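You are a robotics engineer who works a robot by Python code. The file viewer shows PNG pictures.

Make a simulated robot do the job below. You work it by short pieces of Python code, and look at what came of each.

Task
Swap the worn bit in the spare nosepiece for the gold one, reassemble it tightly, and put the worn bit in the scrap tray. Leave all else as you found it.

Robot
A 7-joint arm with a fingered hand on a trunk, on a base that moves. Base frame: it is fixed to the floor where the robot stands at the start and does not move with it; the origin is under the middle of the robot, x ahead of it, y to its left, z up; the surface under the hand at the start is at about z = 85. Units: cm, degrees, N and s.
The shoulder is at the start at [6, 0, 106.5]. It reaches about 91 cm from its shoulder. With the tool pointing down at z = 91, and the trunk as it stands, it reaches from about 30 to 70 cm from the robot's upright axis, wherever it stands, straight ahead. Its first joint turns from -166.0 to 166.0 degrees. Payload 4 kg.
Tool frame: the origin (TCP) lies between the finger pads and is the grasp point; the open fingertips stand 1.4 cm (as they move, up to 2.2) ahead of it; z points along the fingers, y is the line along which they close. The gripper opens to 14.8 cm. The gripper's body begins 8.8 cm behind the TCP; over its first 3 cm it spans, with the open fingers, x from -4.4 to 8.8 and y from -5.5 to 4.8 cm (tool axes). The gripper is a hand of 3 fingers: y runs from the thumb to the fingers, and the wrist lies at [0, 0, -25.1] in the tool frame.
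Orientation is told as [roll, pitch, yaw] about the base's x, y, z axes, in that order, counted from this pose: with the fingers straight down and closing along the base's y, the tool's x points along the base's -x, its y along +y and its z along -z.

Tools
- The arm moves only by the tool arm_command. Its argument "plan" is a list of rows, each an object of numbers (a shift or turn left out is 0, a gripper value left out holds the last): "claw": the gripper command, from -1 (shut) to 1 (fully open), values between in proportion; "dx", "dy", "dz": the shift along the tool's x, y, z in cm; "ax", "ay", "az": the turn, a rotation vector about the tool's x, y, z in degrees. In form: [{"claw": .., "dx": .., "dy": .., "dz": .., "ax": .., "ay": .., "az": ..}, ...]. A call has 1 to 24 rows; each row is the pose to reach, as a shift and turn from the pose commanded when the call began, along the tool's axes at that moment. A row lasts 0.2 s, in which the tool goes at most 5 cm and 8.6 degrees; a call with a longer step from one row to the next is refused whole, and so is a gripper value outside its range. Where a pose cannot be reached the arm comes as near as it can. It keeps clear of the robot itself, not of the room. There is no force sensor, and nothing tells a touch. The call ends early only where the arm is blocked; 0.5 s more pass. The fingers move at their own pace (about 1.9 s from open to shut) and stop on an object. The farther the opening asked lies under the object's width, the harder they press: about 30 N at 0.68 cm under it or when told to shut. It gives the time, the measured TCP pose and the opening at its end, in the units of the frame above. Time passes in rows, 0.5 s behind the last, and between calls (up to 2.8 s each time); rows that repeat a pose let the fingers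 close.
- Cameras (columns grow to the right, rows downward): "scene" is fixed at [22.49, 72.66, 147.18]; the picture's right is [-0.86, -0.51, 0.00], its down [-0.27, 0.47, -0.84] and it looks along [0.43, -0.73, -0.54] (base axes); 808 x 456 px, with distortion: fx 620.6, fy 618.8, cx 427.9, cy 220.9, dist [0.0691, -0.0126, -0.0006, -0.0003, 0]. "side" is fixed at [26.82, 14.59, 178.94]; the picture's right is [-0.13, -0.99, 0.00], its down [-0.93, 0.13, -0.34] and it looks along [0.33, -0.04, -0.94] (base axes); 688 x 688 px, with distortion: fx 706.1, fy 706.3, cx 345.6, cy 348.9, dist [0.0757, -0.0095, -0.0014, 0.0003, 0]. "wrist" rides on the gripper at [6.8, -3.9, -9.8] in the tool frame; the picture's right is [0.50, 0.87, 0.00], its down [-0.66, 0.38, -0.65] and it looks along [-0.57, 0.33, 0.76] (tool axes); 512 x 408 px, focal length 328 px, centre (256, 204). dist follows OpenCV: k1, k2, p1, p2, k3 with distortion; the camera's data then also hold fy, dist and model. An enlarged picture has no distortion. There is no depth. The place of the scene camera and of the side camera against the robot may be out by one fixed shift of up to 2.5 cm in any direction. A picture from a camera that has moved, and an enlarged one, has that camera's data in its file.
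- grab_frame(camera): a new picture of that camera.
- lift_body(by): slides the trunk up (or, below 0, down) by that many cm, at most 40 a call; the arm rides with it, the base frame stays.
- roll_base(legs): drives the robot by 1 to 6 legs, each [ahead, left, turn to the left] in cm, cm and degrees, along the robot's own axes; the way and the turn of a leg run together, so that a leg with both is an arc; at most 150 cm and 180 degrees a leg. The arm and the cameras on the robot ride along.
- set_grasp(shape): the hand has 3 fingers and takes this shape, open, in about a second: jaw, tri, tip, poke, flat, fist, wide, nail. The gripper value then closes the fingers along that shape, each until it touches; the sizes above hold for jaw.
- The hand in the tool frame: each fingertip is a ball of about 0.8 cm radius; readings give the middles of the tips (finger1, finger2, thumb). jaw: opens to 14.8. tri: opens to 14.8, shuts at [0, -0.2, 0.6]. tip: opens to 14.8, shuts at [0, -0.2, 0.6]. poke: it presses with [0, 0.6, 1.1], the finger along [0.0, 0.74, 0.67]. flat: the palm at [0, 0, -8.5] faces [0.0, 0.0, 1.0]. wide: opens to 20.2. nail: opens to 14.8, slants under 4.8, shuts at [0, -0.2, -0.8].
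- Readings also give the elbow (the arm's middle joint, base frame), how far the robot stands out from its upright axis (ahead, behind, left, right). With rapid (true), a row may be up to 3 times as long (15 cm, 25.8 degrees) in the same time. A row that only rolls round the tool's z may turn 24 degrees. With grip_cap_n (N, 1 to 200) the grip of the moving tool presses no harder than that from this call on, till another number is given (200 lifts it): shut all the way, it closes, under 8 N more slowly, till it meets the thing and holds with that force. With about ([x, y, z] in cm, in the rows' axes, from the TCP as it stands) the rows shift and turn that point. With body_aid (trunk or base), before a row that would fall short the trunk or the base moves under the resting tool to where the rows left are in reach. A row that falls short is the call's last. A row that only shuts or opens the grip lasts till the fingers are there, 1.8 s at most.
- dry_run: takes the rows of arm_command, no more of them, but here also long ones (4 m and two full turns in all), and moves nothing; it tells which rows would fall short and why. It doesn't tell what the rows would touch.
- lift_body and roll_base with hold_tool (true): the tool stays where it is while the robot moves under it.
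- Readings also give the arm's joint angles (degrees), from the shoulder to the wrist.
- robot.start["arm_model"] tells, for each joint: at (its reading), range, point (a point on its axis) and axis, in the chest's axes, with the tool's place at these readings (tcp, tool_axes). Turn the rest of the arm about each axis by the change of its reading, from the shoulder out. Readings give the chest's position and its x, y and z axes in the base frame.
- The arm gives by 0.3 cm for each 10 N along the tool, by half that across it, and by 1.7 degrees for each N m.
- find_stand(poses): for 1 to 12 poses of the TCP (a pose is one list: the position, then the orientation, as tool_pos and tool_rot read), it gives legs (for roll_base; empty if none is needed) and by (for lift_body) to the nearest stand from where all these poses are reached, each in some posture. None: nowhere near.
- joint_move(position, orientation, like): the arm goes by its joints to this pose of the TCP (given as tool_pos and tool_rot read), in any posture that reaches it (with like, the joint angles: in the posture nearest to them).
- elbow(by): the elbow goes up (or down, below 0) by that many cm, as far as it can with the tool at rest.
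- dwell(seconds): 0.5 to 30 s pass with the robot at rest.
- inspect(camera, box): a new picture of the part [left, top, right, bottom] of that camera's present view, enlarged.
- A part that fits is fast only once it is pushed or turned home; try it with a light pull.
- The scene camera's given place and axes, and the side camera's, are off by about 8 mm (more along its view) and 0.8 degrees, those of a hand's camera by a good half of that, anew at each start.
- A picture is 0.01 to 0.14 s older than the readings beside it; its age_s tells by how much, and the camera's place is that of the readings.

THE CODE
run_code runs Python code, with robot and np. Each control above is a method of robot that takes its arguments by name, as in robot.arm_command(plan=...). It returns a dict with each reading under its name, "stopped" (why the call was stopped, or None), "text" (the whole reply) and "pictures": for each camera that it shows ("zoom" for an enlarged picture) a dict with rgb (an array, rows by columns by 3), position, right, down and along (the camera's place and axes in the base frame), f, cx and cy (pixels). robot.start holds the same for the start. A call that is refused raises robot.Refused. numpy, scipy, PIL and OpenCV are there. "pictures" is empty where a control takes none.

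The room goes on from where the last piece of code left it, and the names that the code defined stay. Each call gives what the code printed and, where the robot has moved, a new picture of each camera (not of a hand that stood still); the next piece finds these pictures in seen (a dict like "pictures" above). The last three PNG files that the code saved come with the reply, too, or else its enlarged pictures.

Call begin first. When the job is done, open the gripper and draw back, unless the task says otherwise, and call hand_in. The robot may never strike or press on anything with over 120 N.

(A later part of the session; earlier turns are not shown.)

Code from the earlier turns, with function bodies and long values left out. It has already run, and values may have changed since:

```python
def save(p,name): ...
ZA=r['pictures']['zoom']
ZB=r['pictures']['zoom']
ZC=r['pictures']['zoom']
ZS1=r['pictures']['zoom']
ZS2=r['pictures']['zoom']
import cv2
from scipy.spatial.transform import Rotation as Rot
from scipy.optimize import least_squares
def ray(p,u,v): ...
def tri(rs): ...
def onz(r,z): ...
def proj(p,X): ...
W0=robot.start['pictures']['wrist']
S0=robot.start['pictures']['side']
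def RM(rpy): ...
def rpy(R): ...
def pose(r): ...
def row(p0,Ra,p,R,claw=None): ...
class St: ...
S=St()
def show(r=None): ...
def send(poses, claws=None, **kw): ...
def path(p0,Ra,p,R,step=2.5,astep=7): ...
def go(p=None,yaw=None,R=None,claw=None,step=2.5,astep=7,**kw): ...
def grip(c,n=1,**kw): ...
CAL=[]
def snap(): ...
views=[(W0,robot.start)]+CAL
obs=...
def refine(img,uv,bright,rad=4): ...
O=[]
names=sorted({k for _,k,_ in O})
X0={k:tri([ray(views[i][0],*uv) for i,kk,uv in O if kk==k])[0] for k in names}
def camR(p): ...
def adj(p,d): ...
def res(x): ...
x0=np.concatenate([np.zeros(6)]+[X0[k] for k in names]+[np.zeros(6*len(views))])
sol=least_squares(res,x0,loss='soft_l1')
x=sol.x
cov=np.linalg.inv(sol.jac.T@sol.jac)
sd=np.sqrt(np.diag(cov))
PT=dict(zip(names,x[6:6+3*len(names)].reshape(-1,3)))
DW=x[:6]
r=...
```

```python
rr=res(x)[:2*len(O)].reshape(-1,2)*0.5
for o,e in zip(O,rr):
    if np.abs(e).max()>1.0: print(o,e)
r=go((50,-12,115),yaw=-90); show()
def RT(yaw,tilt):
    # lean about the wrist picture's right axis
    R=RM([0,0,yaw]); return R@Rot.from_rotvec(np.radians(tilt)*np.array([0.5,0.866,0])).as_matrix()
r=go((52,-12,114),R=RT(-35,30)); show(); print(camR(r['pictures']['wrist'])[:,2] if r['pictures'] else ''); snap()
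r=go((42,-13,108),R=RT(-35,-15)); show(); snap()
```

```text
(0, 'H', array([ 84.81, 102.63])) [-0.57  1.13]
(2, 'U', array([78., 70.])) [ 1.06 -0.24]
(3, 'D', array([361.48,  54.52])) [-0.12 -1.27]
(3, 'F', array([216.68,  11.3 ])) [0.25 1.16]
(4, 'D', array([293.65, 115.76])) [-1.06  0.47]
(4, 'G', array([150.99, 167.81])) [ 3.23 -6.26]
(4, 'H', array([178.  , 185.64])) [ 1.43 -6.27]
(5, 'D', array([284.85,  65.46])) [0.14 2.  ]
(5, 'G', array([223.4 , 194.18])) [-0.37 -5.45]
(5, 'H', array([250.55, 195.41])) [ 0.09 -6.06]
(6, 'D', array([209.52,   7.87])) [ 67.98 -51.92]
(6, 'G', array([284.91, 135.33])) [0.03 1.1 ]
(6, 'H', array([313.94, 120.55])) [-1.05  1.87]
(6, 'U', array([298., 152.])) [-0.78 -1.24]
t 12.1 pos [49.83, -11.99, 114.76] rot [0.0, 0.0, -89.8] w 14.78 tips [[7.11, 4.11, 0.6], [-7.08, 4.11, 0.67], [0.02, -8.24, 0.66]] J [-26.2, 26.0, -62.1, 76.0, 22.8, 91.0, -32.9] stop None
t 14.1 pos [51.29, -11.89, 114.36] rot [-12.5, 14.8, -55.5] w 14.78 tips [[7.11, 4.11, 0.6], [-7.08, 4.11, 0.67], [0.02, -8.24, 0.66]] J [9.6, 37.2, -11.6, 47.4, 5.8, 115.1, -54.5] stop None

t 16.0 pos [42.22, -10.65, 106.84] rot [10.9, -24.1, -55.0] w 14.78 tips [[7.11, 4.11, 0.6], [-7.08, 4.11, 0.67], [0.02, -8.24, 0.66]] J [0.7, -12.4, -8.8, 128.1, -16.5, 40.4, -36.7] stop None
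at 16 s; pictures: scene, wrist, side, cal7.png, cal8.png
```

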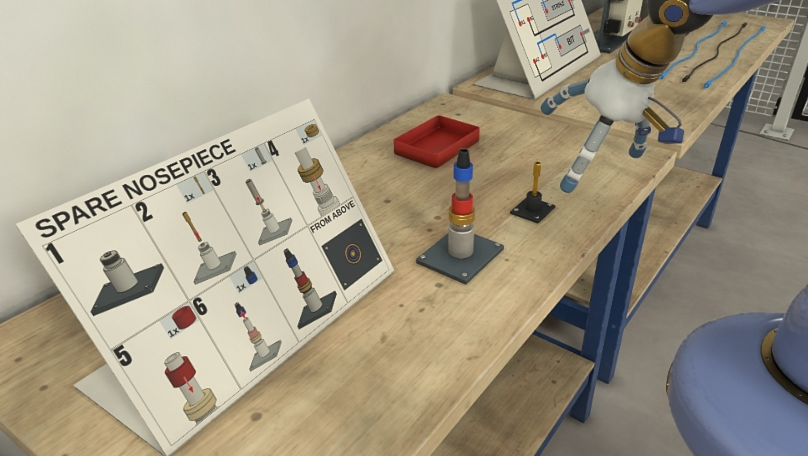

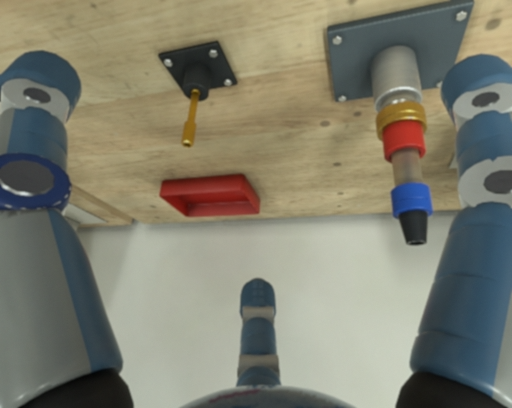

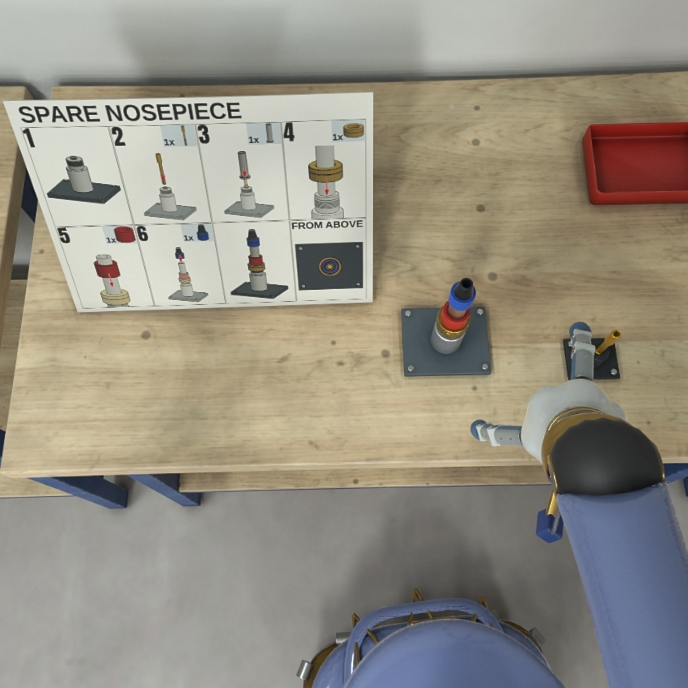

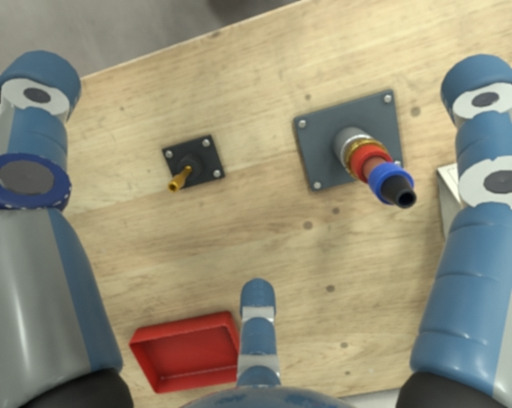

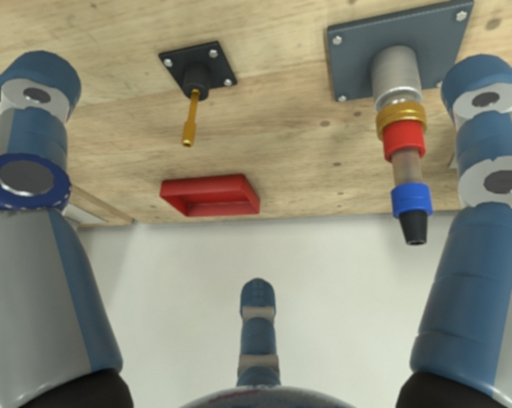

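```python
print(S.log[-2]); 
S.p,S.R=pose(S.r)
views=[(W0,robot.start)]+CAL
obs[6]['C']=obs[6].pop('D')
obs[7]=dict(C=(302,124),B=(387,98),D=(317,185),A=(397,164),G=(169,155),F=(206,143),E=(217,173),T=(406,199),U=(173,186),K1=(308,226),K2=(330,288))
obs[8]=dict(C=(337,40),B=(461,16),D=(342,98),G=(168,63),F=(213,53),E=(228,82),U=(187,144),K1=(324,123),K2=(337,164))
def refine2(img,uv,bright,rad=3):
    s=8;h=10
    M=np.array([[1/s,0,uv[0]-h],[0,1/s,uv[1]-h]],float)
    c=cv2.warpAffine(img,M,(2*h*s,2*h*s),flags=cv2.INTER_CUBIC|cv2.WARP_INVERSE_MAP).astype(float)
    g=c.mean(2)*(1 if bright else -1)
    sg=rad*s*0.6
    d=cv2.GaussianBlur(g,(0,0),sg*0.7)-cv2.GaussianBlur(g,(0,0),sg*1.1)
    yy,xx=np.mgrid[0:2*h*s,0:2*h*s]; d[(xx-h*s)**2+(yy-h*s)**2>(2.5*s)**2]=-1e9
    j,i=np.unravel_index(d.argmax(),d.shape); return uv[0]-h+i/s,uv[1]-h+j/s
O=[]
for i,d in obs.items():
    for k,uv in d.items():
        if k in 'ABCDEFGH': uv=refine2(views[i][0]['rgb'],uv,True,4)
        elif k[0]=='K': uv=refine2(views[i][0]['rgb'],uv,False,6)
        O.append((i,k,np.array(uv,float)))
x0=np.concatenate([DW]+[PT[k] for k in names]+[np.zeros(6*len(views))])
sol=least_squares(res,x0,loss='soft_l1'); x=sol.x
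cov=np.linalg.inv(sol.jac.T@sol.jac); sd=np.sqrt(np.diag(cov))
print(x[:6],sd[:6]); PT=dict(zip(names,x[6:6+3*len(names)].reshape(-1,3))); DW=x[:6]
for j,k in enumerate(names): print(k,PT[k],sd[6+3*j:9+3*j])
print(np.abs(res(x)[:2*len(O)]*0.5).max(),np.std(res(x)[:2*len(O)]*0.5)); print(x[6+3*len(names):].reshape(-1,6))
print('post',np.mean([PT[k] for k in 'ABCD'],0),'holder',np.mean([PT[k] for k in 'EFGH'],0))
w,r=views[-1]; p,R=pose(r)
print(proj(adj(w,DW),p+np.array(r['fingertips'])@R.T), proj(w,p+np.array(r['fingertips'])@R.T))
```

```text
time_s: 14.1
tool_pos: [51.29, -11.89, 114.36]
tool_rot: [-12.5, 14.8, -55.5]
width: 14.78
shape: jaw
fingertips: [[7.11, 4.11, 0.6], [-7.08, 4.11, 0.67], [0.02, -8.24, 0.66]]
joint angles: [9.6, 37.2, -11.6, 47.4, 5.8, 115.1, -54.5]
elbow: [28.68, -4.76, 130.93]
out of reach, approached as far as the arm can: row 7 (row 7: joint 6 at its end (1 is at the shoulder); short by 0.5 cm and 8.0 degrees)
joints allow a turn about the tool's z of: [230.0, -130.0]
trunk travel left (down, up): [-50.0, 9.0]
robot x, y, heading: [0.24, 0.22, -0.2]
stands out: [64.8, 28.5, 32.6, 26.1]
chest position: [-0.02, 0.1, 106.5]
chest axes: [[1.0, 0.0, -0.0001], [0.0, 1.0, 0.0], [0.0001, 0.0, 1.0]]
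[-0.18 -0.05 -1.03 -0.7   0.19 -0.38] [0.08 0.13 0.17 0.13 0.16 0.16]
A [63.26  0.47 86.08] [0.14 0.1  0.3 ]
B [55.09  1.37 86.16] [0.09 0.1  0.18]
C [53.97 -8.69 86.15] [0.06 0.05 0.18]
D [62.19 -9.68 86.21] [0.09 0.06 0.19]
E [ 55.83 -21.23  85.84] [0.06 0.06 0.18]
F [ 51.66 -20.75  85.78] [0.06 0.06 0.18]
G [ 51.09 -25.92  85.81] [0.07 0.07 0.18]
H [ 55.28 -26.46  85.87] [0.08 0.08 0.2 ]
K1 [ 67.92 -12.92  85.04] [0.1  0.07 0.2 ]
K2 [ 79.   -13.31  85.25] [0.16 0.11 0.22]
T [ 58.74  -4.19 104.72] [0.06 0.06 0.16]
U [ 53.55 -23.67  94.99] [0.06 0.06 0.16]
1.4039443800695608 0.35889851365518316
[[ 0.02  0.02 -0.02 -0.04  0.07  0.02]
 [-0.    0.01 -0.02  0.02  0.02 -0.04]
 [-0.    0.01  0.01 -0.01 -0.   -0.02]
 [-0.01 -0.02 -0.01  0.04 -0.01 -0.04]
 [-0.02 -0.03  0.    0.04 -0.1   0.04]
 [ 0.01  0.04 -0.01 -0.07 -0.04  0.04]
 [ 0.   -0.04 -0.    0.15  0.02  0.  ]
 [-0.02  0.    0.05 -0.02 -0.01 -0.03]
 [ 0.01  0.    0.01 -0.08  0.04  0.01]]
post [58.63 -4.13 86.15] holder [ 53.46 -23.59  85.83]
[[466.07  90.19]
 [255.84 292.33]
 [ 49.3   84.71]] [[481.31  80.39]
 [254.43 300.96]
 [ 24.71  77.95]]
at 16 s; pictures: none, as the robot has not moved
```

```python
def fitcam(lst):
    def f(d): return np.concatenate([(proj(adj(p,d),PT[k] if isinstance(k,str) else k)-uv)/(p['f']/1400) for p,k,uv in lst]+[d[:3]/2,d[3:]/0.8])
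    s=least_squares(f,np.zeros(6)); print(s.x, s.fun[:-6].round(1)); return s.x
DSC=fitcam([(ZA,'A',(291,353)),(ZA,'B',(417,407)),(ZA,'C',(517,316)),(ZA,'T',(415,32)),(ZB,'E',(304,318)),(ZB,'F',(412,357)),(ZB,'G',(482,292)),(ZB,'U',(418,70)),(ZA,'K1',(337,236)),(ZA,'K2',(183,185))])
DSI=fitcam([(ZC,'A',(102,274)),(ZC,'B',(120,591)),(ZC,'C',(545,581)),(ZC,'D',(515,266)),(ZC,'T',(438,106)),(S0,'K1',(493,276)),(S0,'K2',(480,208)),(S0,'U',(617,334)),(S0,'E',(570,344)),(S0,'G',(613,372))])
POST=np.array([58.67,-4.15]); HOLD=np.array([53.5,-23.63])
def circ(c,z,r,n=60):
    t=np.linspace(0,2*np.pi,n); return np.stack([c[0]+r*np.cos(t),c[1]+r*np.sin(t),np.full(n,z)],1)
def ringfit(p,c,ul,ur,vb):
    # circle about the upright axis c with picture width ur-ul and lowest point vb
    def f(x):
        q=proj(p,circ(c,x[0],x[1],360)); return [q[:,0].max()-q[:,0].min()-(ur-ul),q[:,1].max()-vb]
    s=least_squares(f,[95,1.5]); q=proj(p,circ(c,*s.x,360)); return s.x[0].round(2),(2*s.x[1]).round(2),((q[:,0].max()+q[:,0].min())/2-(ul+ur)/2).round(1)
a=adj(ZS1,DSC); b=adj(ZS2,DSC)
for n,p,v in [('tip',a,(367,426,59)),('cone base',a,(350,438,150)),('blue top',a,(335,452,157)),('blue bottom',a,(334,450,232)),('sleeve@red',a,(346,431,342)),('red top',a,(324,452,349)),('red bot',a,(323,450,427)),('nut top',b,(307,464,101)),('nut bot',b,(307,462,151)),('neck bot',b,(325,441,184)),('post top',b,(305,459,199)),('post bot',b,(304,454,349))]:
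    print(n,ringfit(p,POST,*v))
c=adj(ZB,DSC)
for n,v in [('bit top',(399,437,82)),('head bot',(393,431,144)),('hex top',(389,414,244)),('holder top',(359,441,259)),('holder bot',(355,436,329))]:
    print(n,ringfit(c,HOLD,*v))
```

```text
[1.26 0.82 0.38 0.02 0.5  0.63] [ 0.5  1.4  1.2  0.3  0.4  1.  -1.1 -1.4 -0.   0.5 -0.1  0.5 -0.4  0.5
 -1.2  0.1 -1.2 -1.4  1.9 -1.5]
[ 0.61 -0.01 -0.03 -0.19 -0.15 -0.05] [-0.2  1.5 -0.2  1.1 -1.7  1.4 -0.1 -0.2  1.3 -0.5 -0.5 -1.2  2.2 -0.2
 -1.6 -1.   1.1 -0.4 -0.3 -0.3]
tip (np.float64(104.64), np.float64(1.49), np.float64(-1.5))
cone base (np.float64(102.26), np.float64(2.25), np.float64(-1.4))
blue top (np.float64(102.26), np.float64(2.99), np.float64(-0.9))
blue bottom (np.float64(100.1), np.float64(3.0), np.float64(-1.5))
sleeve@red (np.float64(96.6), np.float64(2.24), np.float64(-1.4))
red top (np.float64(96.73), np.float64(3.38), np.float64(-0.8))
red bot (np.float64(94.34), np.float64(3.4), np.float64(-1.5))
nut top (np.float64(94.1), np.float64(4.21), np.float64(-0.7))
nut bot (np.float64(92.53), np.float64(4.19), np.float64(-1.1))
neck bot (np.float64(91.13), np.float64(3.16), np.float64(-0.9))
post top (np.float64(90.99), np.float64(4.2), np.float64(0.0))
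post bot (np.float64(86.03), np.float64(4.2), np.float64(-1.3))
bit top (np.float64(94.91), np.float64(1.26), np.float64(-2.1))
head bot (np.float64(92.57), np.float64(1.27), np.float64(-2.3))
hex top (np.float64(88.54), np.float64(0.85), np.float64(-2.2))
holder top (np.float64(88.52), np.float64(2.8), np.float64(-0.7))
holder bot (np.float64(85.71), np.float64(2.8), np.float64(-3.2))
at 16 s; pictures: none, as the robot has not moved
```

```python
def send(poses,claws=None,**kw):
    i=0
    while i<len(poses):
        ch=poses[i:i+24]
        plan=[row(S.p,S.R,p,R,None if claws is None else claws[i+j]) for j,(p,R) in enumerate(ch)]
        r=robot.arm_command(plan=plan,**kw); S.r=r; S.log.append(r['text'])
        S.p,S.R=np.array(ch[-1][0],float),ch[-1][1]
        if claws is not None and claws[i+len(ch)-1] is not None: S.claw=claws[i+len(ch)-1]
        known=('time_s','tool_pos','tool_rot','width','shape','fingertips','joint angles','elbow','joints allow','trunk travel','robot x','stands out','chest')
        extra=[l for l in r['text'].split('\n') if l.strip() and not l.startswith(known)]
        if extra: print('NOTE',extra)
        if r['stopped'] or 'out of reach' in r['text']:
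            S.p,S.R=pose(r); show(); raise RuntimeError('stopped: %s'%r['stopped'])
        i+=24
    return r
go((48,-12,112),yaw=-60); show()
for c in [0.5,0,-0.3,-0.5,-0.7,-0.85,-1]:
    r=grip(c); print(c,r['width'],r['fingertips'],r['tool_pos'],r['tool_rot'])
```

```text
t 17.3 pos [48.11, -11.89, 111.99] rot [-0.3, 0.1, -59.7] w 14.78 tips [[7.11, 4.11, 0.6], [-7.08, 4.11, 0.67], [0.02, -8.24, 0.66]] J [3.9, 13.8, -14.7, 85.3, 3.3, 81.6, -49.0] stop None
0.5 10.69 [[5.27, 3.1, 0.63], [-5.29, 3.11, 0.57], [0.04, -6.35, 0.6]] [48.15, -11.95, 111.89] [-0.2, -0.1, -59.8]
0 7.25 [[3.91, 2.21, 0.63], [-3.89, 2.21, 0.64], [-0.03, -4.42, 0.65]] [48.15, -11.95, 111.89] [-0.2, -0.1, -59.8]
-0.3 5.25 [[2.86, 1.61, 0.61], [-2.9, 1.67, 0.62], [0.08, -3.48, 0.55]] [48.15, -11.95, 111.89] [-0.2, -0.1, -59.8]
-0.5 3.5 [[2.2, 1.22, 0.54], [-2.04, 1.17, 0.52], [-0.01, -2.54, 0.5]] [48.15, -11.95, 111.89] [-0.2, -0.1, -59.8]
-0.7 2.14 [[0.89, 0.49, 0.19], [-0.91, 0.54, 0.19], [0.02, -1.46, 0.27]] [48.15, -11.96, 111.89] [-0.2, -0.1, -59.8]
-0.85 1.11 [[1.09, 0.62, 0.44], [-1.06, 0.67, 0.47], [0.03, -1.27, 0.52]] [48.15, -11.96, 111.89] [-0.2, -0.1, -59.8]
-1 0.0 [[0.61, 0.25, 0.55], [-0.64, 0.25, 0.62], [0.06, -0.63, 0.64]] [48.15, -11.95, 111.89] [-0.2, -0.1, -59.8]
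at 25 s; pictures: scene, wrist, side
```

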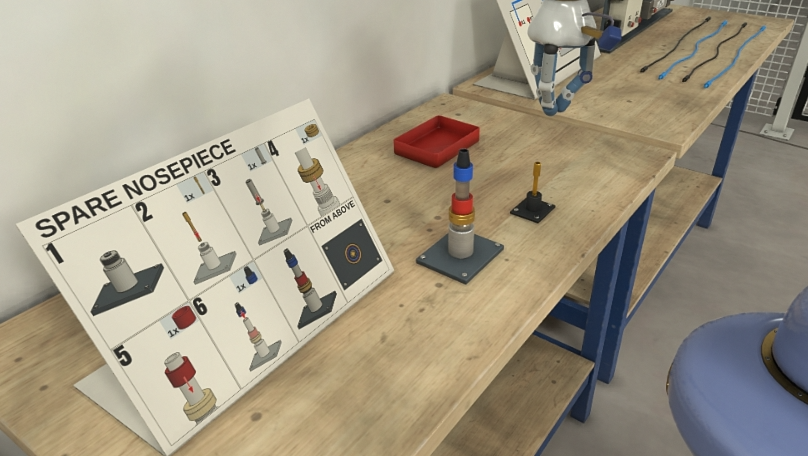

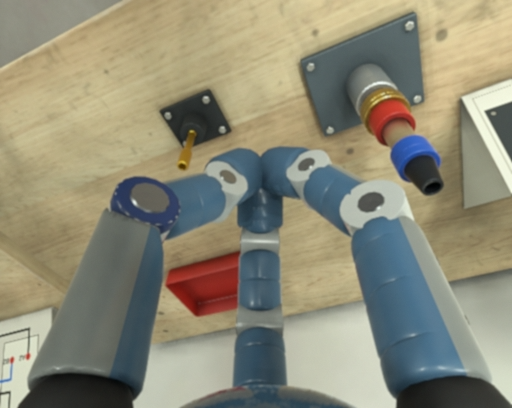

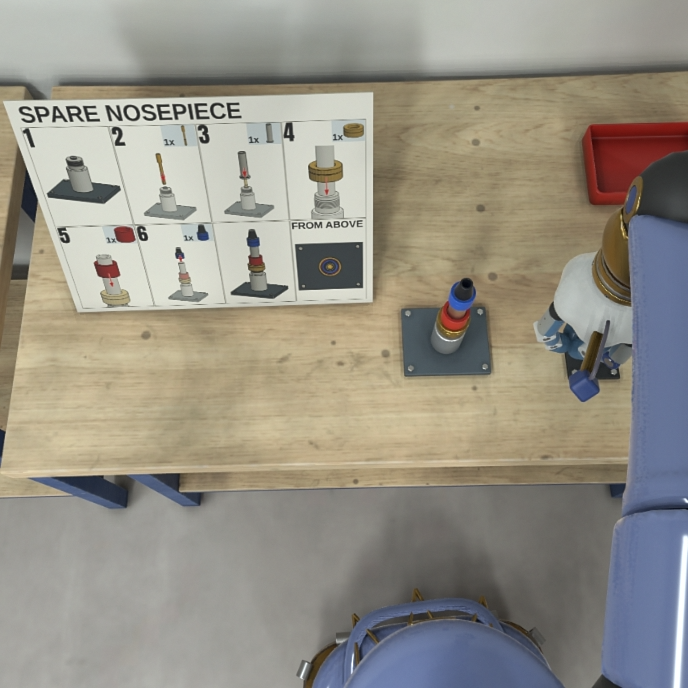

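```python
def C(w): return w/7.39-1
def zoom(cam,X,half,name=None):
    # enlarged picture about the world point X, half-size in cm
    if cam=='wrist':
        p=adj(robot.grab_frame(camera='wrist')['pictures']['wrist'],DW); D=DW
    else:
        D=DSC if cam=='scene' else DSI; p=adj(robot.start['pictures'][cam],D)
    u,v=proj(p,X); h=half*p['f']/((np.array(X)-p['position'])@p['along'])
    H,W=p['rgb'].shape[:2]; hw=h*W/H
    box=[max(0,u-hw),max(0,v-h),min(W,u+hw),min(H,v+h)]
    z=robot.inspect(camera=cam,box=[int(round(b)) for b in box])['pictures']['zoom']
    if name: save(z,name)
    return adj(z,D)
r=grip(C(4.2),2); show()
za=zoom('scene',S.p+[0,0,4],8,'a.png')
p,R=pose(S.r); print(proj(za,p+np.array(S.r['fingertips'])@R.T))
r=grip(C(2.2),3); show()
r=grip(C(1.25),3); show()
zb=zoom('scene',S.p+[0,0,4],8,'b.png')
p,R=pose(S.r); print(proj(zb,p+np.array(S.r['fingertips'])@R.T))
zc=zoom('wrist',S.p+[0,0,-0.6],3,'c.png')
print(proj(zc,p+np.array(S.r['fingertips'])@R.T))
```

```text
t 26.5 pos [48.15, -11.95, 111.89] rot [-0.2, -0.1, -59.8] w 4.27 tips [[2.46, 1.34, 0.58], [-2.44, 1.46, 0.64], [0.06, -2.95, 0.57]] J [3.9, 13.8, -14.6, 85.5, 3.3, 81.3, -48.9] stop None
[[362.27 379.58]
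 [336.25 329.3 ]
 [469.37 351.94]]
t 27.9 pos [48.15, -11.95, 111.89] rot [-0.2, -0.1, -59.8] w 2.26 tips [[1.58, 0.9, 0.61], [-1.57, 0.9, 0.63], [-0.02, -1.91, 0.56]] J [3.9, 13.8, -14.6, 85.5, 3.3, 81.3, -48.9] stop None
t 29.0 pos [48.15, -11.95, 111.89] rot [-0.2, -0.1, -59.8] w 1.17 tips [[1.14, 0.58, 0.5], [-1.1, 0.61, 0.49], [0.05, -1.31, 0.66]] J [3.9, 13.8, -14.6, 85.5, 3.3, 81.3, -48.9] stop None
[[377.38 362.8 ]
 [365.8  338.89]
 [423.79 354.71]]
[[338.8  171.01]
 [261.12 272.17]
 [186.96 163.21]]
at 29 s; pictures: scene, wrist, side, a.png, b.png, c.png
```

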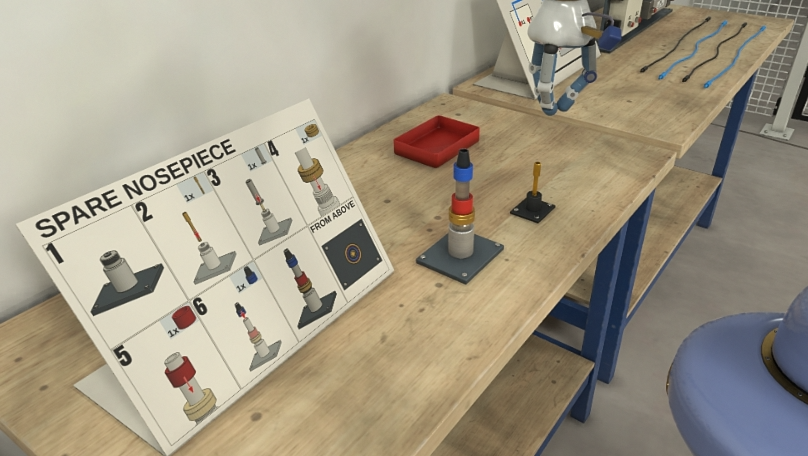

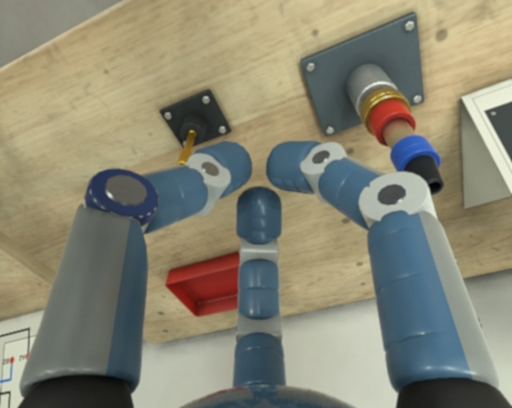

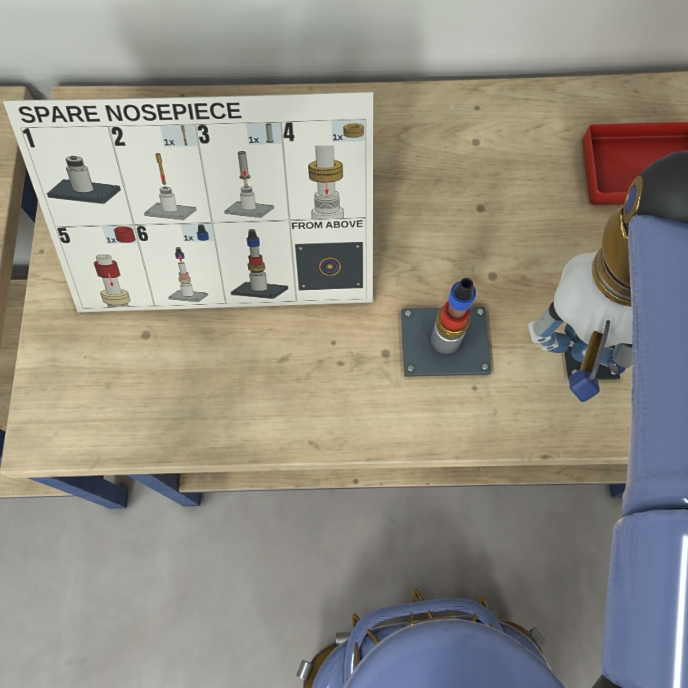

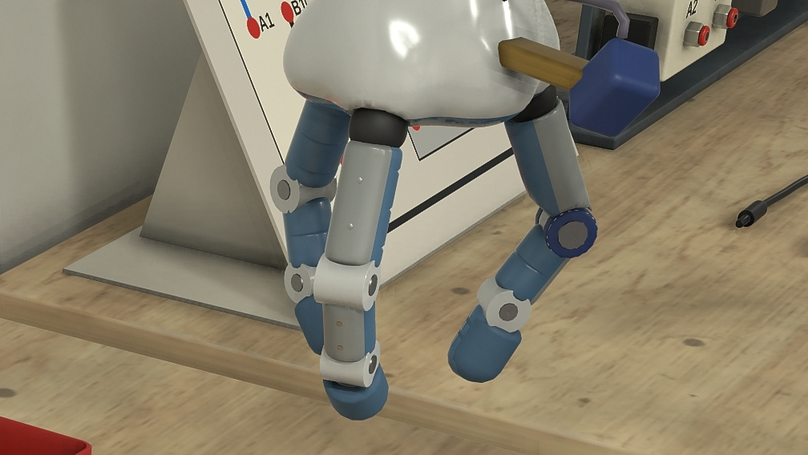

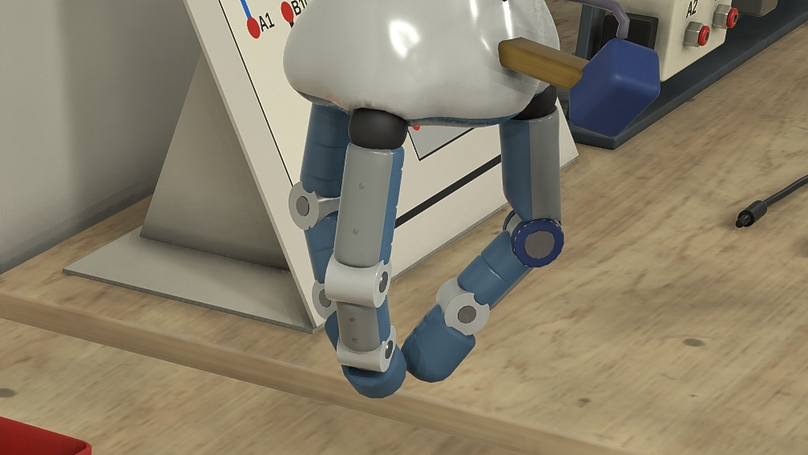

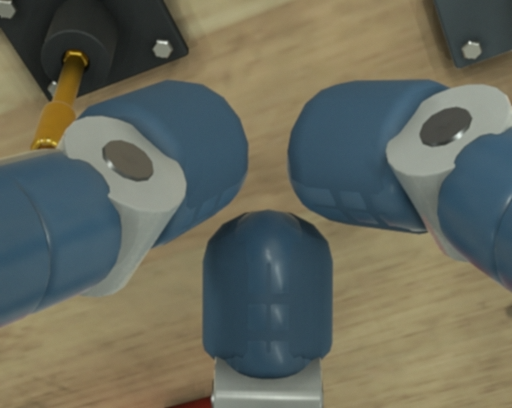

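```python
def tipsW(r=None):
    r=r or S.r; p,R=pose(r); return p+np.array(r['fingertips'])@R.T
def cen(r=None):
    # centre and radius of the circle through the three tips, tool frame
    t=np.array((r or S.r)['fingertips']); A=np.c_[2*t[:,:2],np.ones(3)]; s=np.linalg.solve(A,(t[:,:2]**2).sum(1))
    return np.r_[s[:2],t[:,2].mean()],np.sqrt(s[2]+s[0]**2+s[1]**2)
def cenW(r=None):
    r=r or S.r; c,rad=cen(r); p,R=pose(r); return p+R@c, 2*(rad-0.8)
go((*POST,110),yaw=-60,claw=C(5.5)); show()
print(S.r['text'])
go((*POST,106.5),step=1.5); show()
za=zoom('scene',[*POST,103],6,'a.png'); zc=zoom('wrist',[*POST,103],4,'c.png')
print(proj(za,[*POST,104.65]),proj(zc,[*POST,104.65]))
```

```text
t 30.6 pos [58.87, -4.36, 109.76] rot [-0.3, 0.0, -59.8] w 5.48 tips [[3.15, 1.78, 0.62], [-3.11, 1.82, 0.57], [0.0, -3.6, 0.63]] J [-1.7, 31.4, -10.8, 62.8, 5.4, 86.5, -38.1] stop None
time_s: 30.6
tool_pos: [58.87, -4.36, 109.76]
tool_rot: [-0.3, 0.0, -59.8]
width: 5.48
shape: jaw
fingertips: [[3.15, 1.78, 0.62], [-3.11, 1.82, 0.57], [0.0, -3.6, 0.63]]
joint angles: [-1.7, 31.4, -10.8, 62.8, 5.4, 86.5, -38.1]
elbow: [26.56, -0.09, 133.29]
joints allow a turn about the tool's z of: [230.0, -150.0]
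trunk travel left (down, up): [-50.0, 9.0]
robot x, y, heading: [0.24, 0.22, -0.2]
stands out: [65.5, 28.5, 32.6, 26.1]
chest position: [-0.04, 0.09, 106.5]
chest axes: [[1.0, 0.0, 0.0002], [0.0, 1.0, 0.0], [-0.0002, 0.0, 1.0]]
t 31.5 pos [58.85, -4.14, 106.31] rot [-0.2, -0.1, -59.7] w 5.48 tips [[3.15, 1.78, 0.62], [-3.11, 1.82, 0.57], [0.0, -3.6, 0.63]] J [-1.9, 31.5, -10.6, 68.7, 5.4, 80.4, -38.3] stop None
[404.21 170.29] [255.89 251.05]
at 32 s; pictures: scene, wrist, side, a.png, c.png
```

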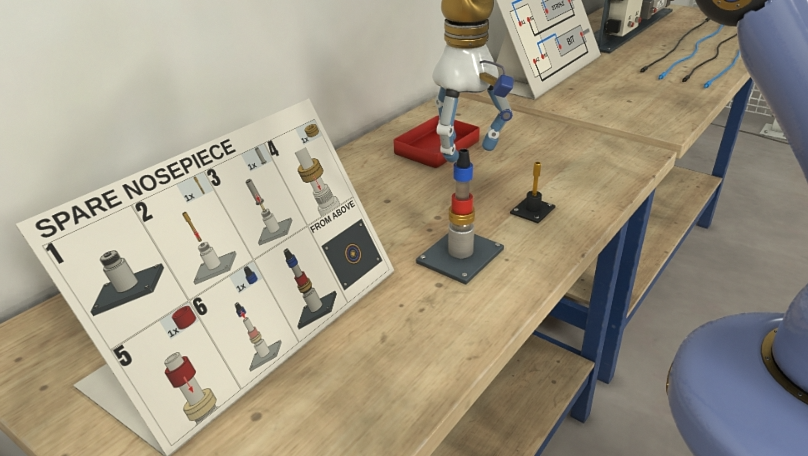

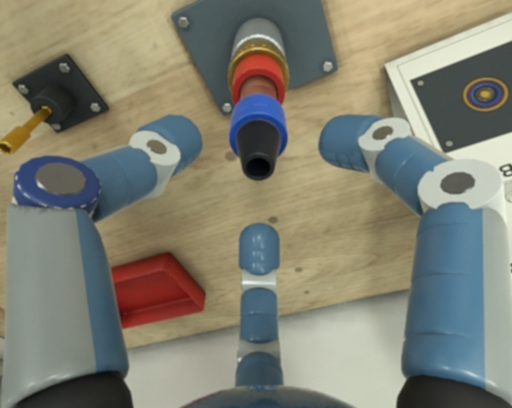

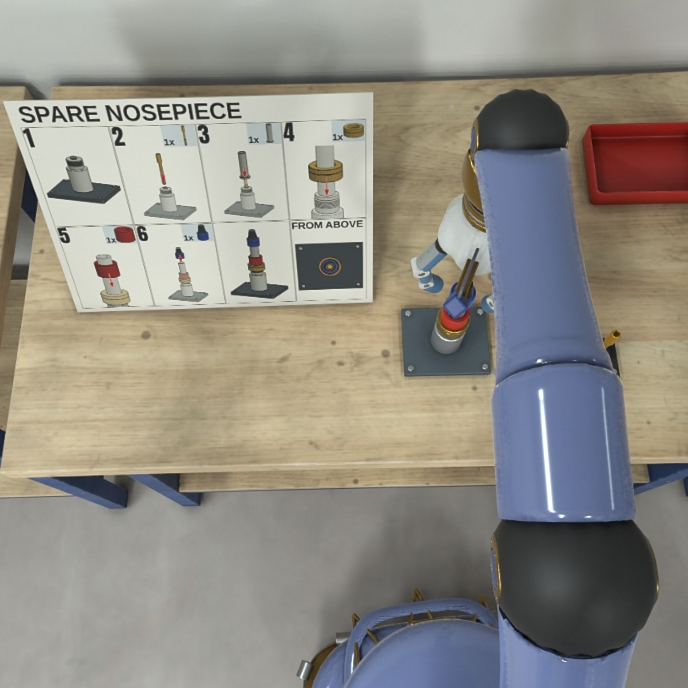

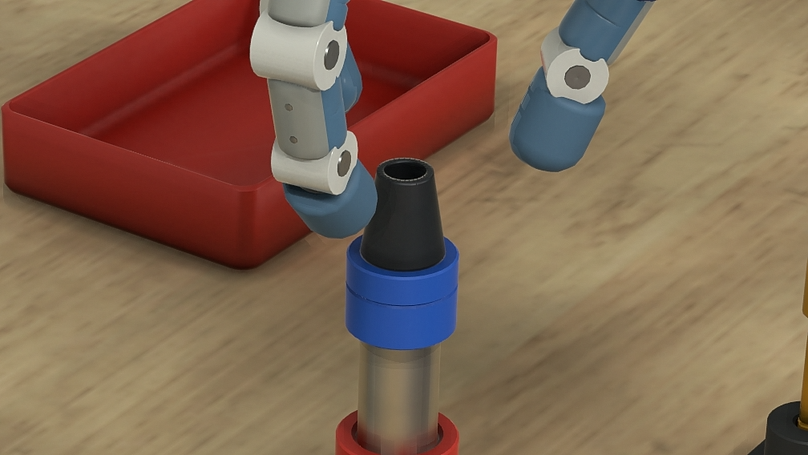

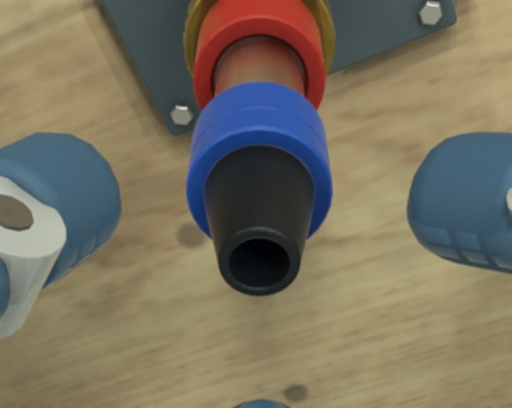

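```python
S.pairs=[]
_send=send
def send(poses,claws=None,**kw):
    r=_send(poses,claws,**kw); S.pairs.append((S.p.copy(),S.R.copy(),*pose(r))); return r
def err(n=5):
    P=S.pairs[-n:]
    dr=np.mean([Rot.from_matrix(Rm@Rc.T).as_rotvec(degrees=True) for pc,Rc,pm,Rm in P],0)
    dp=np.mean([pm-pc for pc,Rc,pm,Rm in P],0); return dp,dr
def sync(n=5,k=1.0):
    dp,dr=err(n); S.p=S.p+k*dp; S.R=Rot.from_rotvec(k*dr,degrees=True).as_matrix()@S.R; S.pairs=[]; print('sync',dp,dr)
S.p=S.p+[0.17,-0.03,-0.17]; S.R=RM([-0.25,0,-59.75])
for z in (105.5,104.5,103.5,102.5,101.8):
    go((*POST,z),yaw=-60); show()
print(err())
r=grip(-1,3,grip_cap_n=8); show(); print(cen(),cenW())
za=zoom('scene',[*POST,102],4,'a.png'); zc=zoom('wrist',[*POST,102],3.5,'c.png')
```

```text
t 32.1 pos [58.59, -4.21, 105.41] rot [0.2, 0.0, -60.3] w 5.48 tips [[3.15, 1.78, 0.62], [-3.11, 1.82, 0.57], [0.0, -3.6, 0.63]] J [-2.0, 30.9, -10.5, 71.3, 5.6, 78.1, -37.9] stop None
t 32.7 pos [58.43, -4.23, 104.38] rot [0.2, 0.0, -60.2] w 5.48 tips [[3.15, 1.78, 0.62], [-3.11, 1.82, 0.57], [0.0, -3.6, 0.63]] J [-1.9, 31.0, -10.5, 72.9, 5.7, 76.4, -38.1] stop None
t 33.3 pos [58.45, -4.2, 103.52] rot [0.3, 0.0, -60.2] w 5.48 tips [[3.15, 1.78, 0.62], [-3.11, 1.82, 0.57], [0.0, -3.6, 0.63]] J [-2.0, 31.2, -10.4, 74.1, 5.7, 74.9, -38.2] stop None
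t 34.0 pos [58.67, -4.19, 102.46] rot [0.3, 0.0, -60.2] w 5.48 tips [[3.15, 1.78, 0.62], [-3.11, 1.82, 0.57], [0.0, -3.6, 0.63]] J [-2.0, 31.7, -10.3, 75.2, 5.7, 73.4, -38.2] stop None
t 34.5 pos [58.67, -4.18, 101.89] rot [0.2, 0.0, -60.2] w 5.48 tips [[3.15, 1.78, 0.62], [-3.11, 1.82, 0.57], [0.0, -3.6, 0.63]] J [-2.0, 32.0, -10.2, 76.0, 5.8, 72.3, -38.2] stop None
(array([-0.11, -0.05, -0.03]), array([ 0.12, -0.21, -0.22]))
t 36.5 pos [58.65, -4.23, 101.9] rot [0.2, -0.1, -60.2] w 2.44 tips [[1.79, 1.07, 0.48], [-1.95, 1.12, 0.61], [0.0, -1.96, 0.54]] J [-2.0, 31.9, -10.2, 76.1, 5.7, 72.2, -38.2] stop None
(array([-0.09,  0.14,  0.54]), np.float64(2.1005943207549236)) (array([ 58.82,  -4.24, 101.36]), np.float64(2.601188641509847))
at 37 s; pictures: scene, wrist, side, a.png, c.png
```

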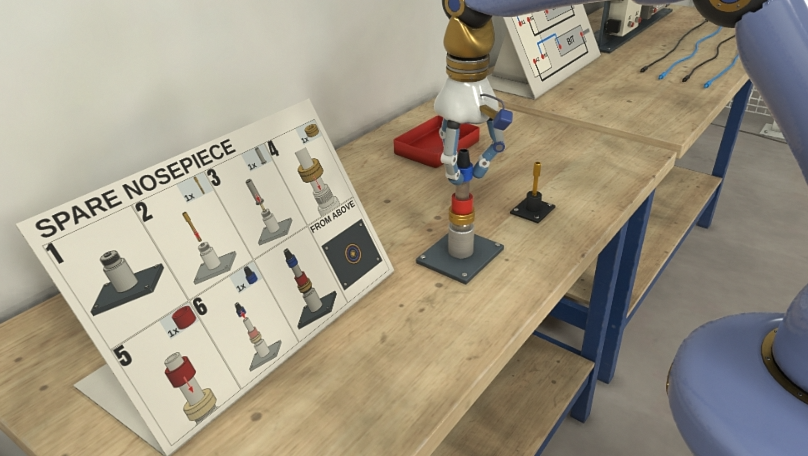

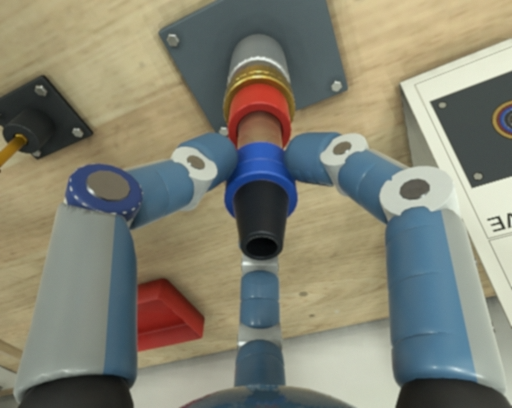

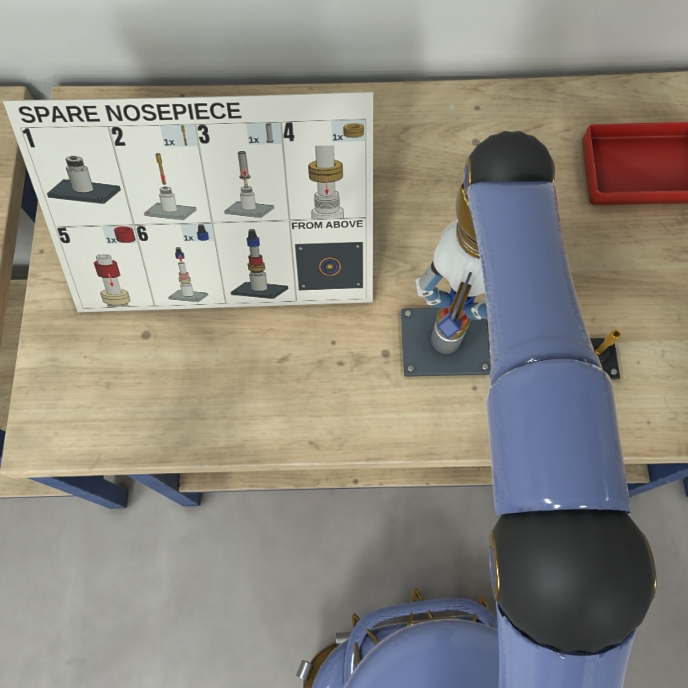

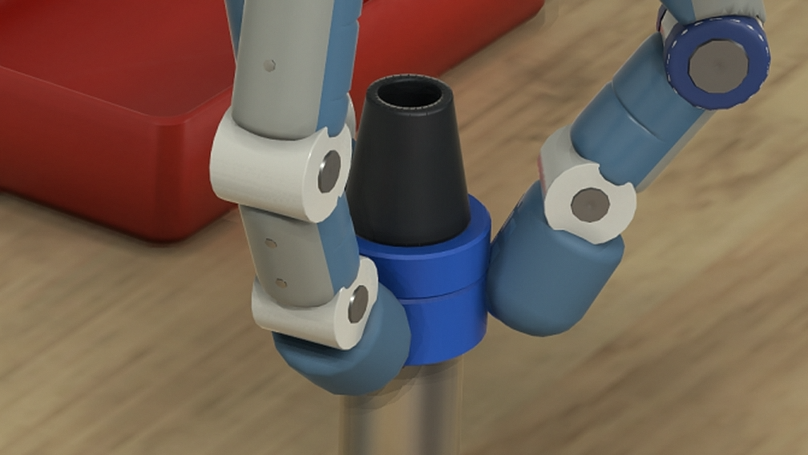

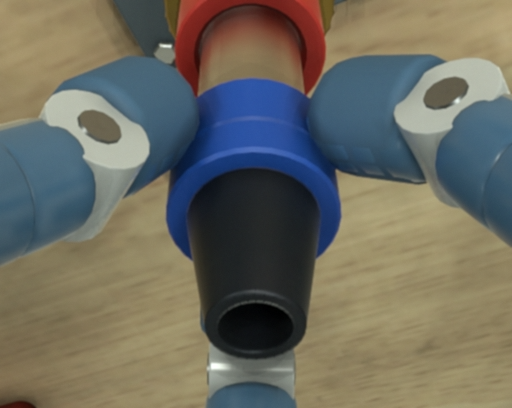

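```python
POST=np.array([58.74,-4.19])
r=grip(-1,2,grip_cap_n=25); show(); print(cen(),cenW())
for z in (102.0,102.2,102.5):
    go((*POST,z),step=0.15); show()
za=zoom('scene',[*POST,102],4,'a.png'); zc=zoom('wrist',[*POST,102],3.5,'c.png')
```

```text
t 37.4 pos [58.57, -4.31, 101.77] rot [0.2, 0.0, -60.1] w 2.44 tips [[1.65, 0.89, 0.51], [-1.76, 1.08, 0.49], [0.02, -1.91, 0.6]] J [-2.0, 32.0, -10.2, 76.1, 5.7, 72.2, -38.3] stop None
(array([-0.11,  0.04,  0.53]), np.float64(1.9529790702158858)) (array([ 58.66,  -4.38, 101.24]), np.float64(2.3059581404317715))
t 37.9 pos [58.57, -4.32, 101.78] rot [0.2, 0.0, -60.1] w 2.46 tips [[1.65, 0.89, 0.51], [-1.71, 1.09, 0.54], [-0.05, -1.85, 0.57]] J [-1.9, 32.0, -10.2, 76.1, 5.7, 72.3, -38.4] stop None
t 38.4 pos [58.63, -4.23, 101.79] rot [0.1, 0.0, -60.1] w 2.46 tips [[1.65, 0.89, 0.51], [-1.71, 1.09, 0.54], [0.01, -1.96, 0.6]] J [-1.9, 31.9, -10.2, 76.0, 5.7, 72.4, -38.4] stop None
t 39.1 pos [58.58, -4.18, 102.0] rot [0.1, 0.1, -60.1] w 2.42 tips [[1.62, 1.02, 0.51], [-1.85, 1.01, 0.58], [0.01, -1.96, 0.6]] J [-1.9, 31.9, -10.2, 75.4, 5.7, 73.1, -38.3] stop None
at 39 s; pictures: scene, wrist, side, a.png, c.png
```

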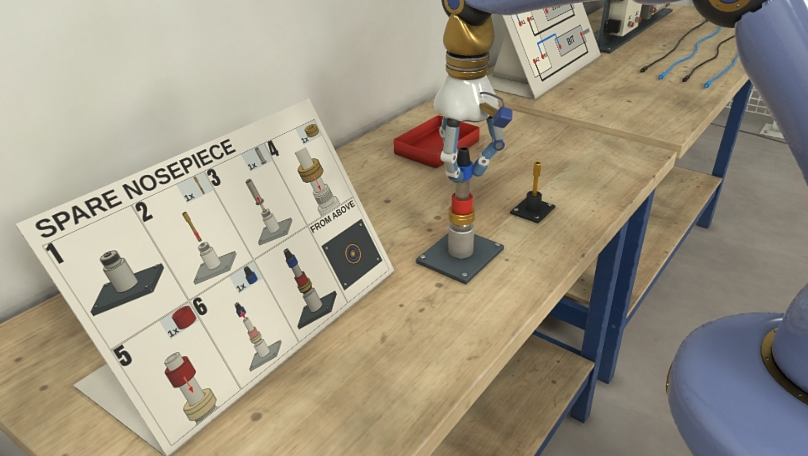

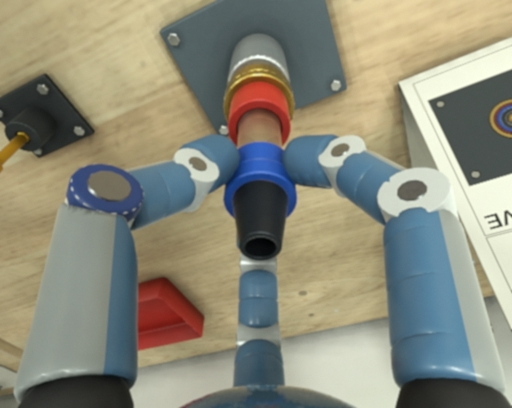

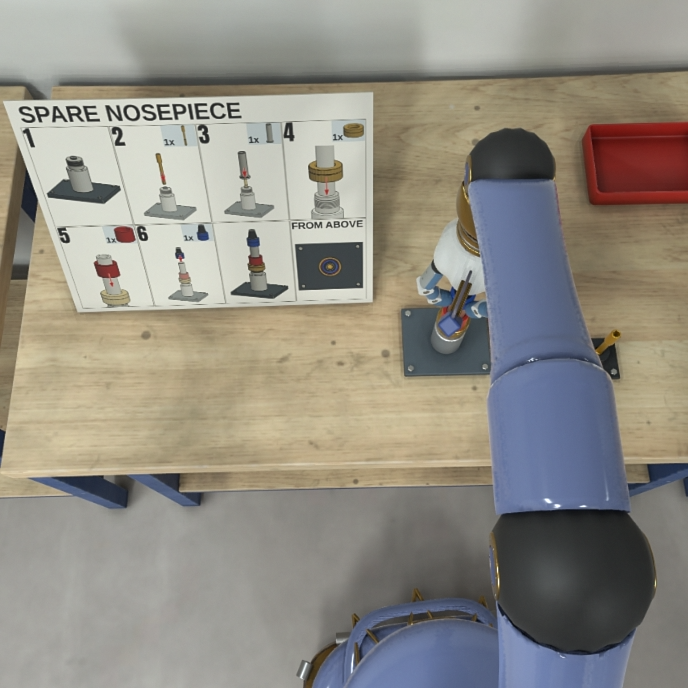

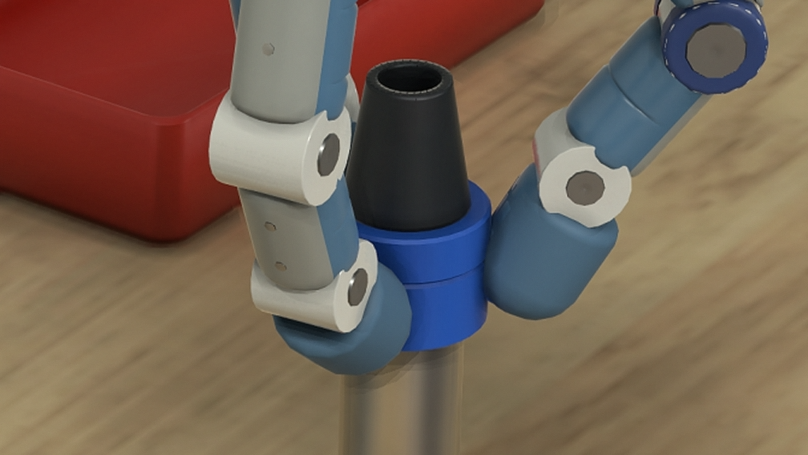

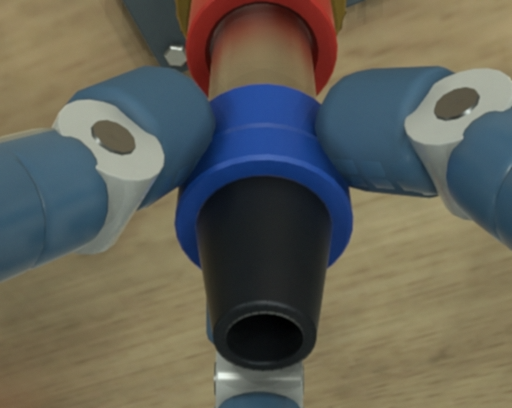

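```python
for z in (103.0,103.5,104.0,104.5,105.5):
    go((*POST,z),step=0.25); show()
go((*POST,107.5),step=0.7); show()
za=zoom('scene',[*POST,104],5,'a.png'); zc=zoom('wrist',[*POST,105],4,'c.png')
```

```text
t 39.9 pos [58.58, -4.2, 103.04] rot [0.2, 0.0, -60.2] w 2.44 tips [[1.5, 1.03, 0.5], [-1.79, 0.9, 0.59], [0.01, -1.96, 0.6]] J [-1.9, 31.7, -10.2, 74.4, 5.6, 74.3, -38.2] stop None
t 40.8 pos [58.63, -4.22, 103.5] rot [0.2, 0.0, -60.2] w 2.43 tips [[1.5, 1.03, 0.5], [-1.92, 0.99, 0.64], [0.01, -1.96, 0.6]] J [-1.8, 31.5, -10.2, 73.8, 5.6, 75.0, -38.2] stop None
t 41.6 pos [58.83, -4.14, 103.82] rot [0.1, 0.0, -60.2] w 2.44 tips [[1.58, 0.97, 0.49], [-1.81, 1.0, 0.62], [0.01, -1.96, 0.6]] J [-1.8, 31.6, -10.2, 72.8, 5.6, 76.0, -38.0] stop None
t 42.4 pos [58.57, -4.34, 104.46] rot [0.2, 0.0, -60.2] w 2.44 tips [[1.58, 0.97, 0.49], [-1.81, 1.0, 0.62], [0.01, -1.96, 0.6]] J [-1.7, 31.3, -10.2, 72.4, 5.5, 76.6, -38.1] stop None
t 43.5 pos [58.79, -4.25, 105.53] rot [0.2, 0.0, -60.2] w 2.44 tips [[1.58, 0.97, 0.49], [-1.81, 1.0, 0.62], [0.01, -1.96, 0.6]] J [-1.7, 31.1, -10.2, 70.6, 5.4, 78.6, -37.9] stop None
t 44.6 pos [58.66, -4.23, 107.42] rot [0.1, 0.0, -60.2] w 2.44 tips [[1.58, 0.97, 0.49], [-1.84, 1.1, 0.61], [0.0, -1.85, 0.55]] J [-1.5, 30.8, -10.1, 67.8, 5.3, 81.7, -37.8] stop None
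at 45 s; pictures: scene, wrist, side, a.png, c.png
```

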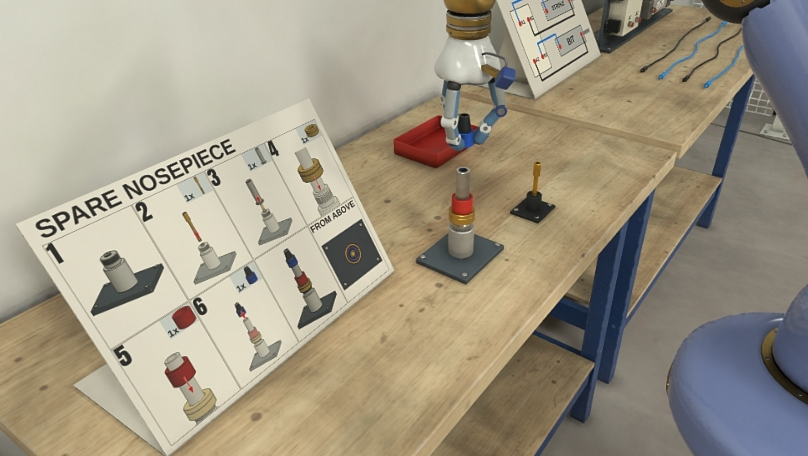

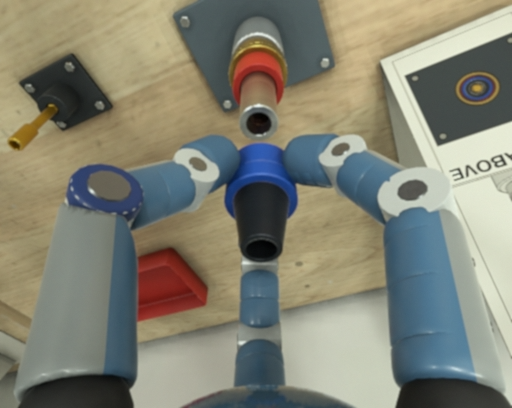

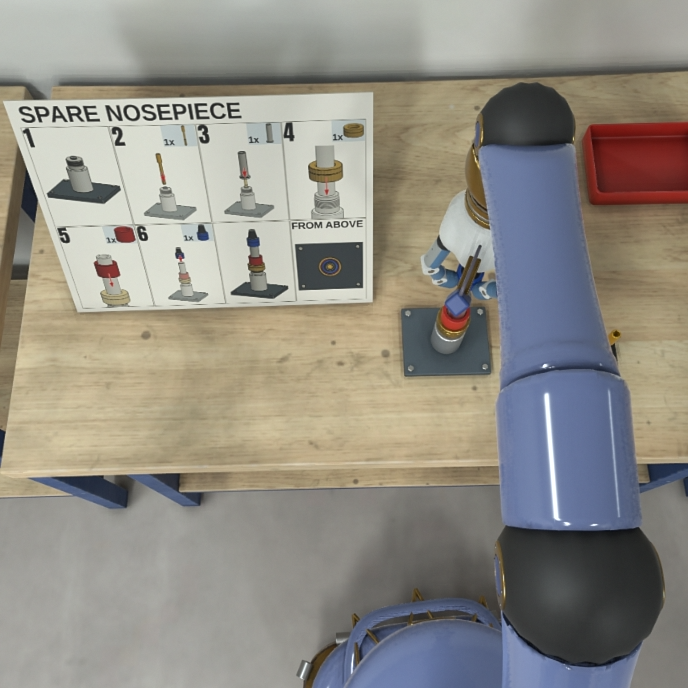

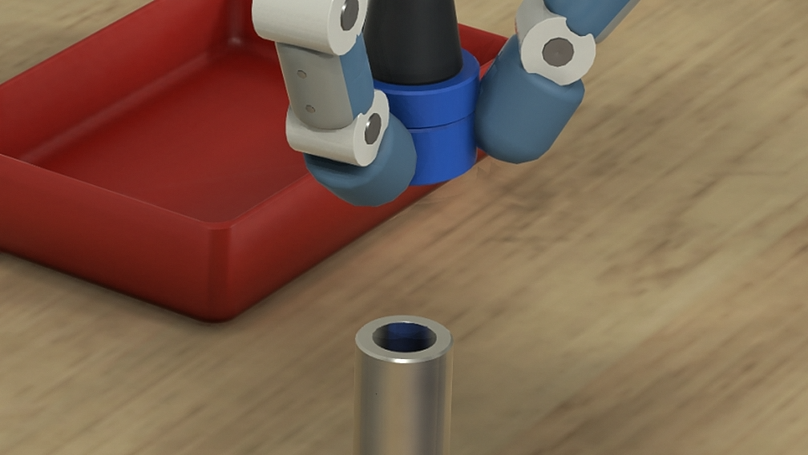

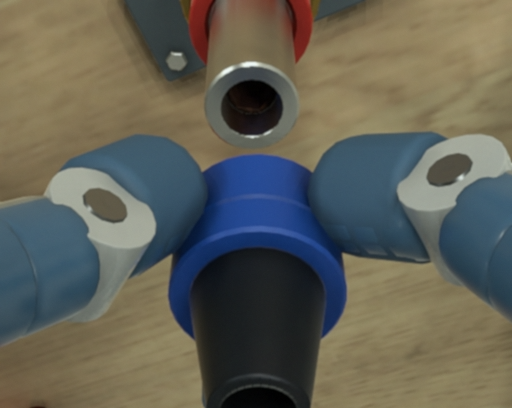

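```python
print('sleeve top',ringfit(za,POST,356,453,363))
print(err(6))
PN=np.array([50.,22.])
go((52,8,107.5)); go((*PN,100)); go((*PN,89),step=2); show()
go((*PN,87.3),step=0.6); show()
za=zoom('scene',[*PN,87],4,'a.png'); zc=zoom('wrist',[*PN,87],4,'c.png')
```

```text
sleeve top (np.float64(101.24), np.float64(2.17), np.float64(-3.1))
(array([-0.06, -0.04, -0.04]), array([ 0.08, -0.14, -0.2 ]))
t 49.9 pos [50.06, 22.03, 89.11] rot [0.1, 0.0, -60.2] w 2.44 tips [[1.66, 0.93, 0.57], [-1.81, 1.08, 0.45], [-0.09, -1.96, 0.58]] J [-27.5, 34.6, -1.3, 95.5, 1.0, 49.8, -4.1] stop None
t 51.0 pos [49.95, 21.93, 87.29] rot [0.1, 0.0, -60.2] w 2.44 tips [[1.66, 0.93, 0.57], [-1.81, 1.08, 0.45], [-0.09, -1.96, 0.58]] J [-27.4, 36.2, -1.2, 96.3, 1.0, 47.4, -4.1] stop None
at 51 s; pictures: scene, wrist, side, a.png, c.png
```

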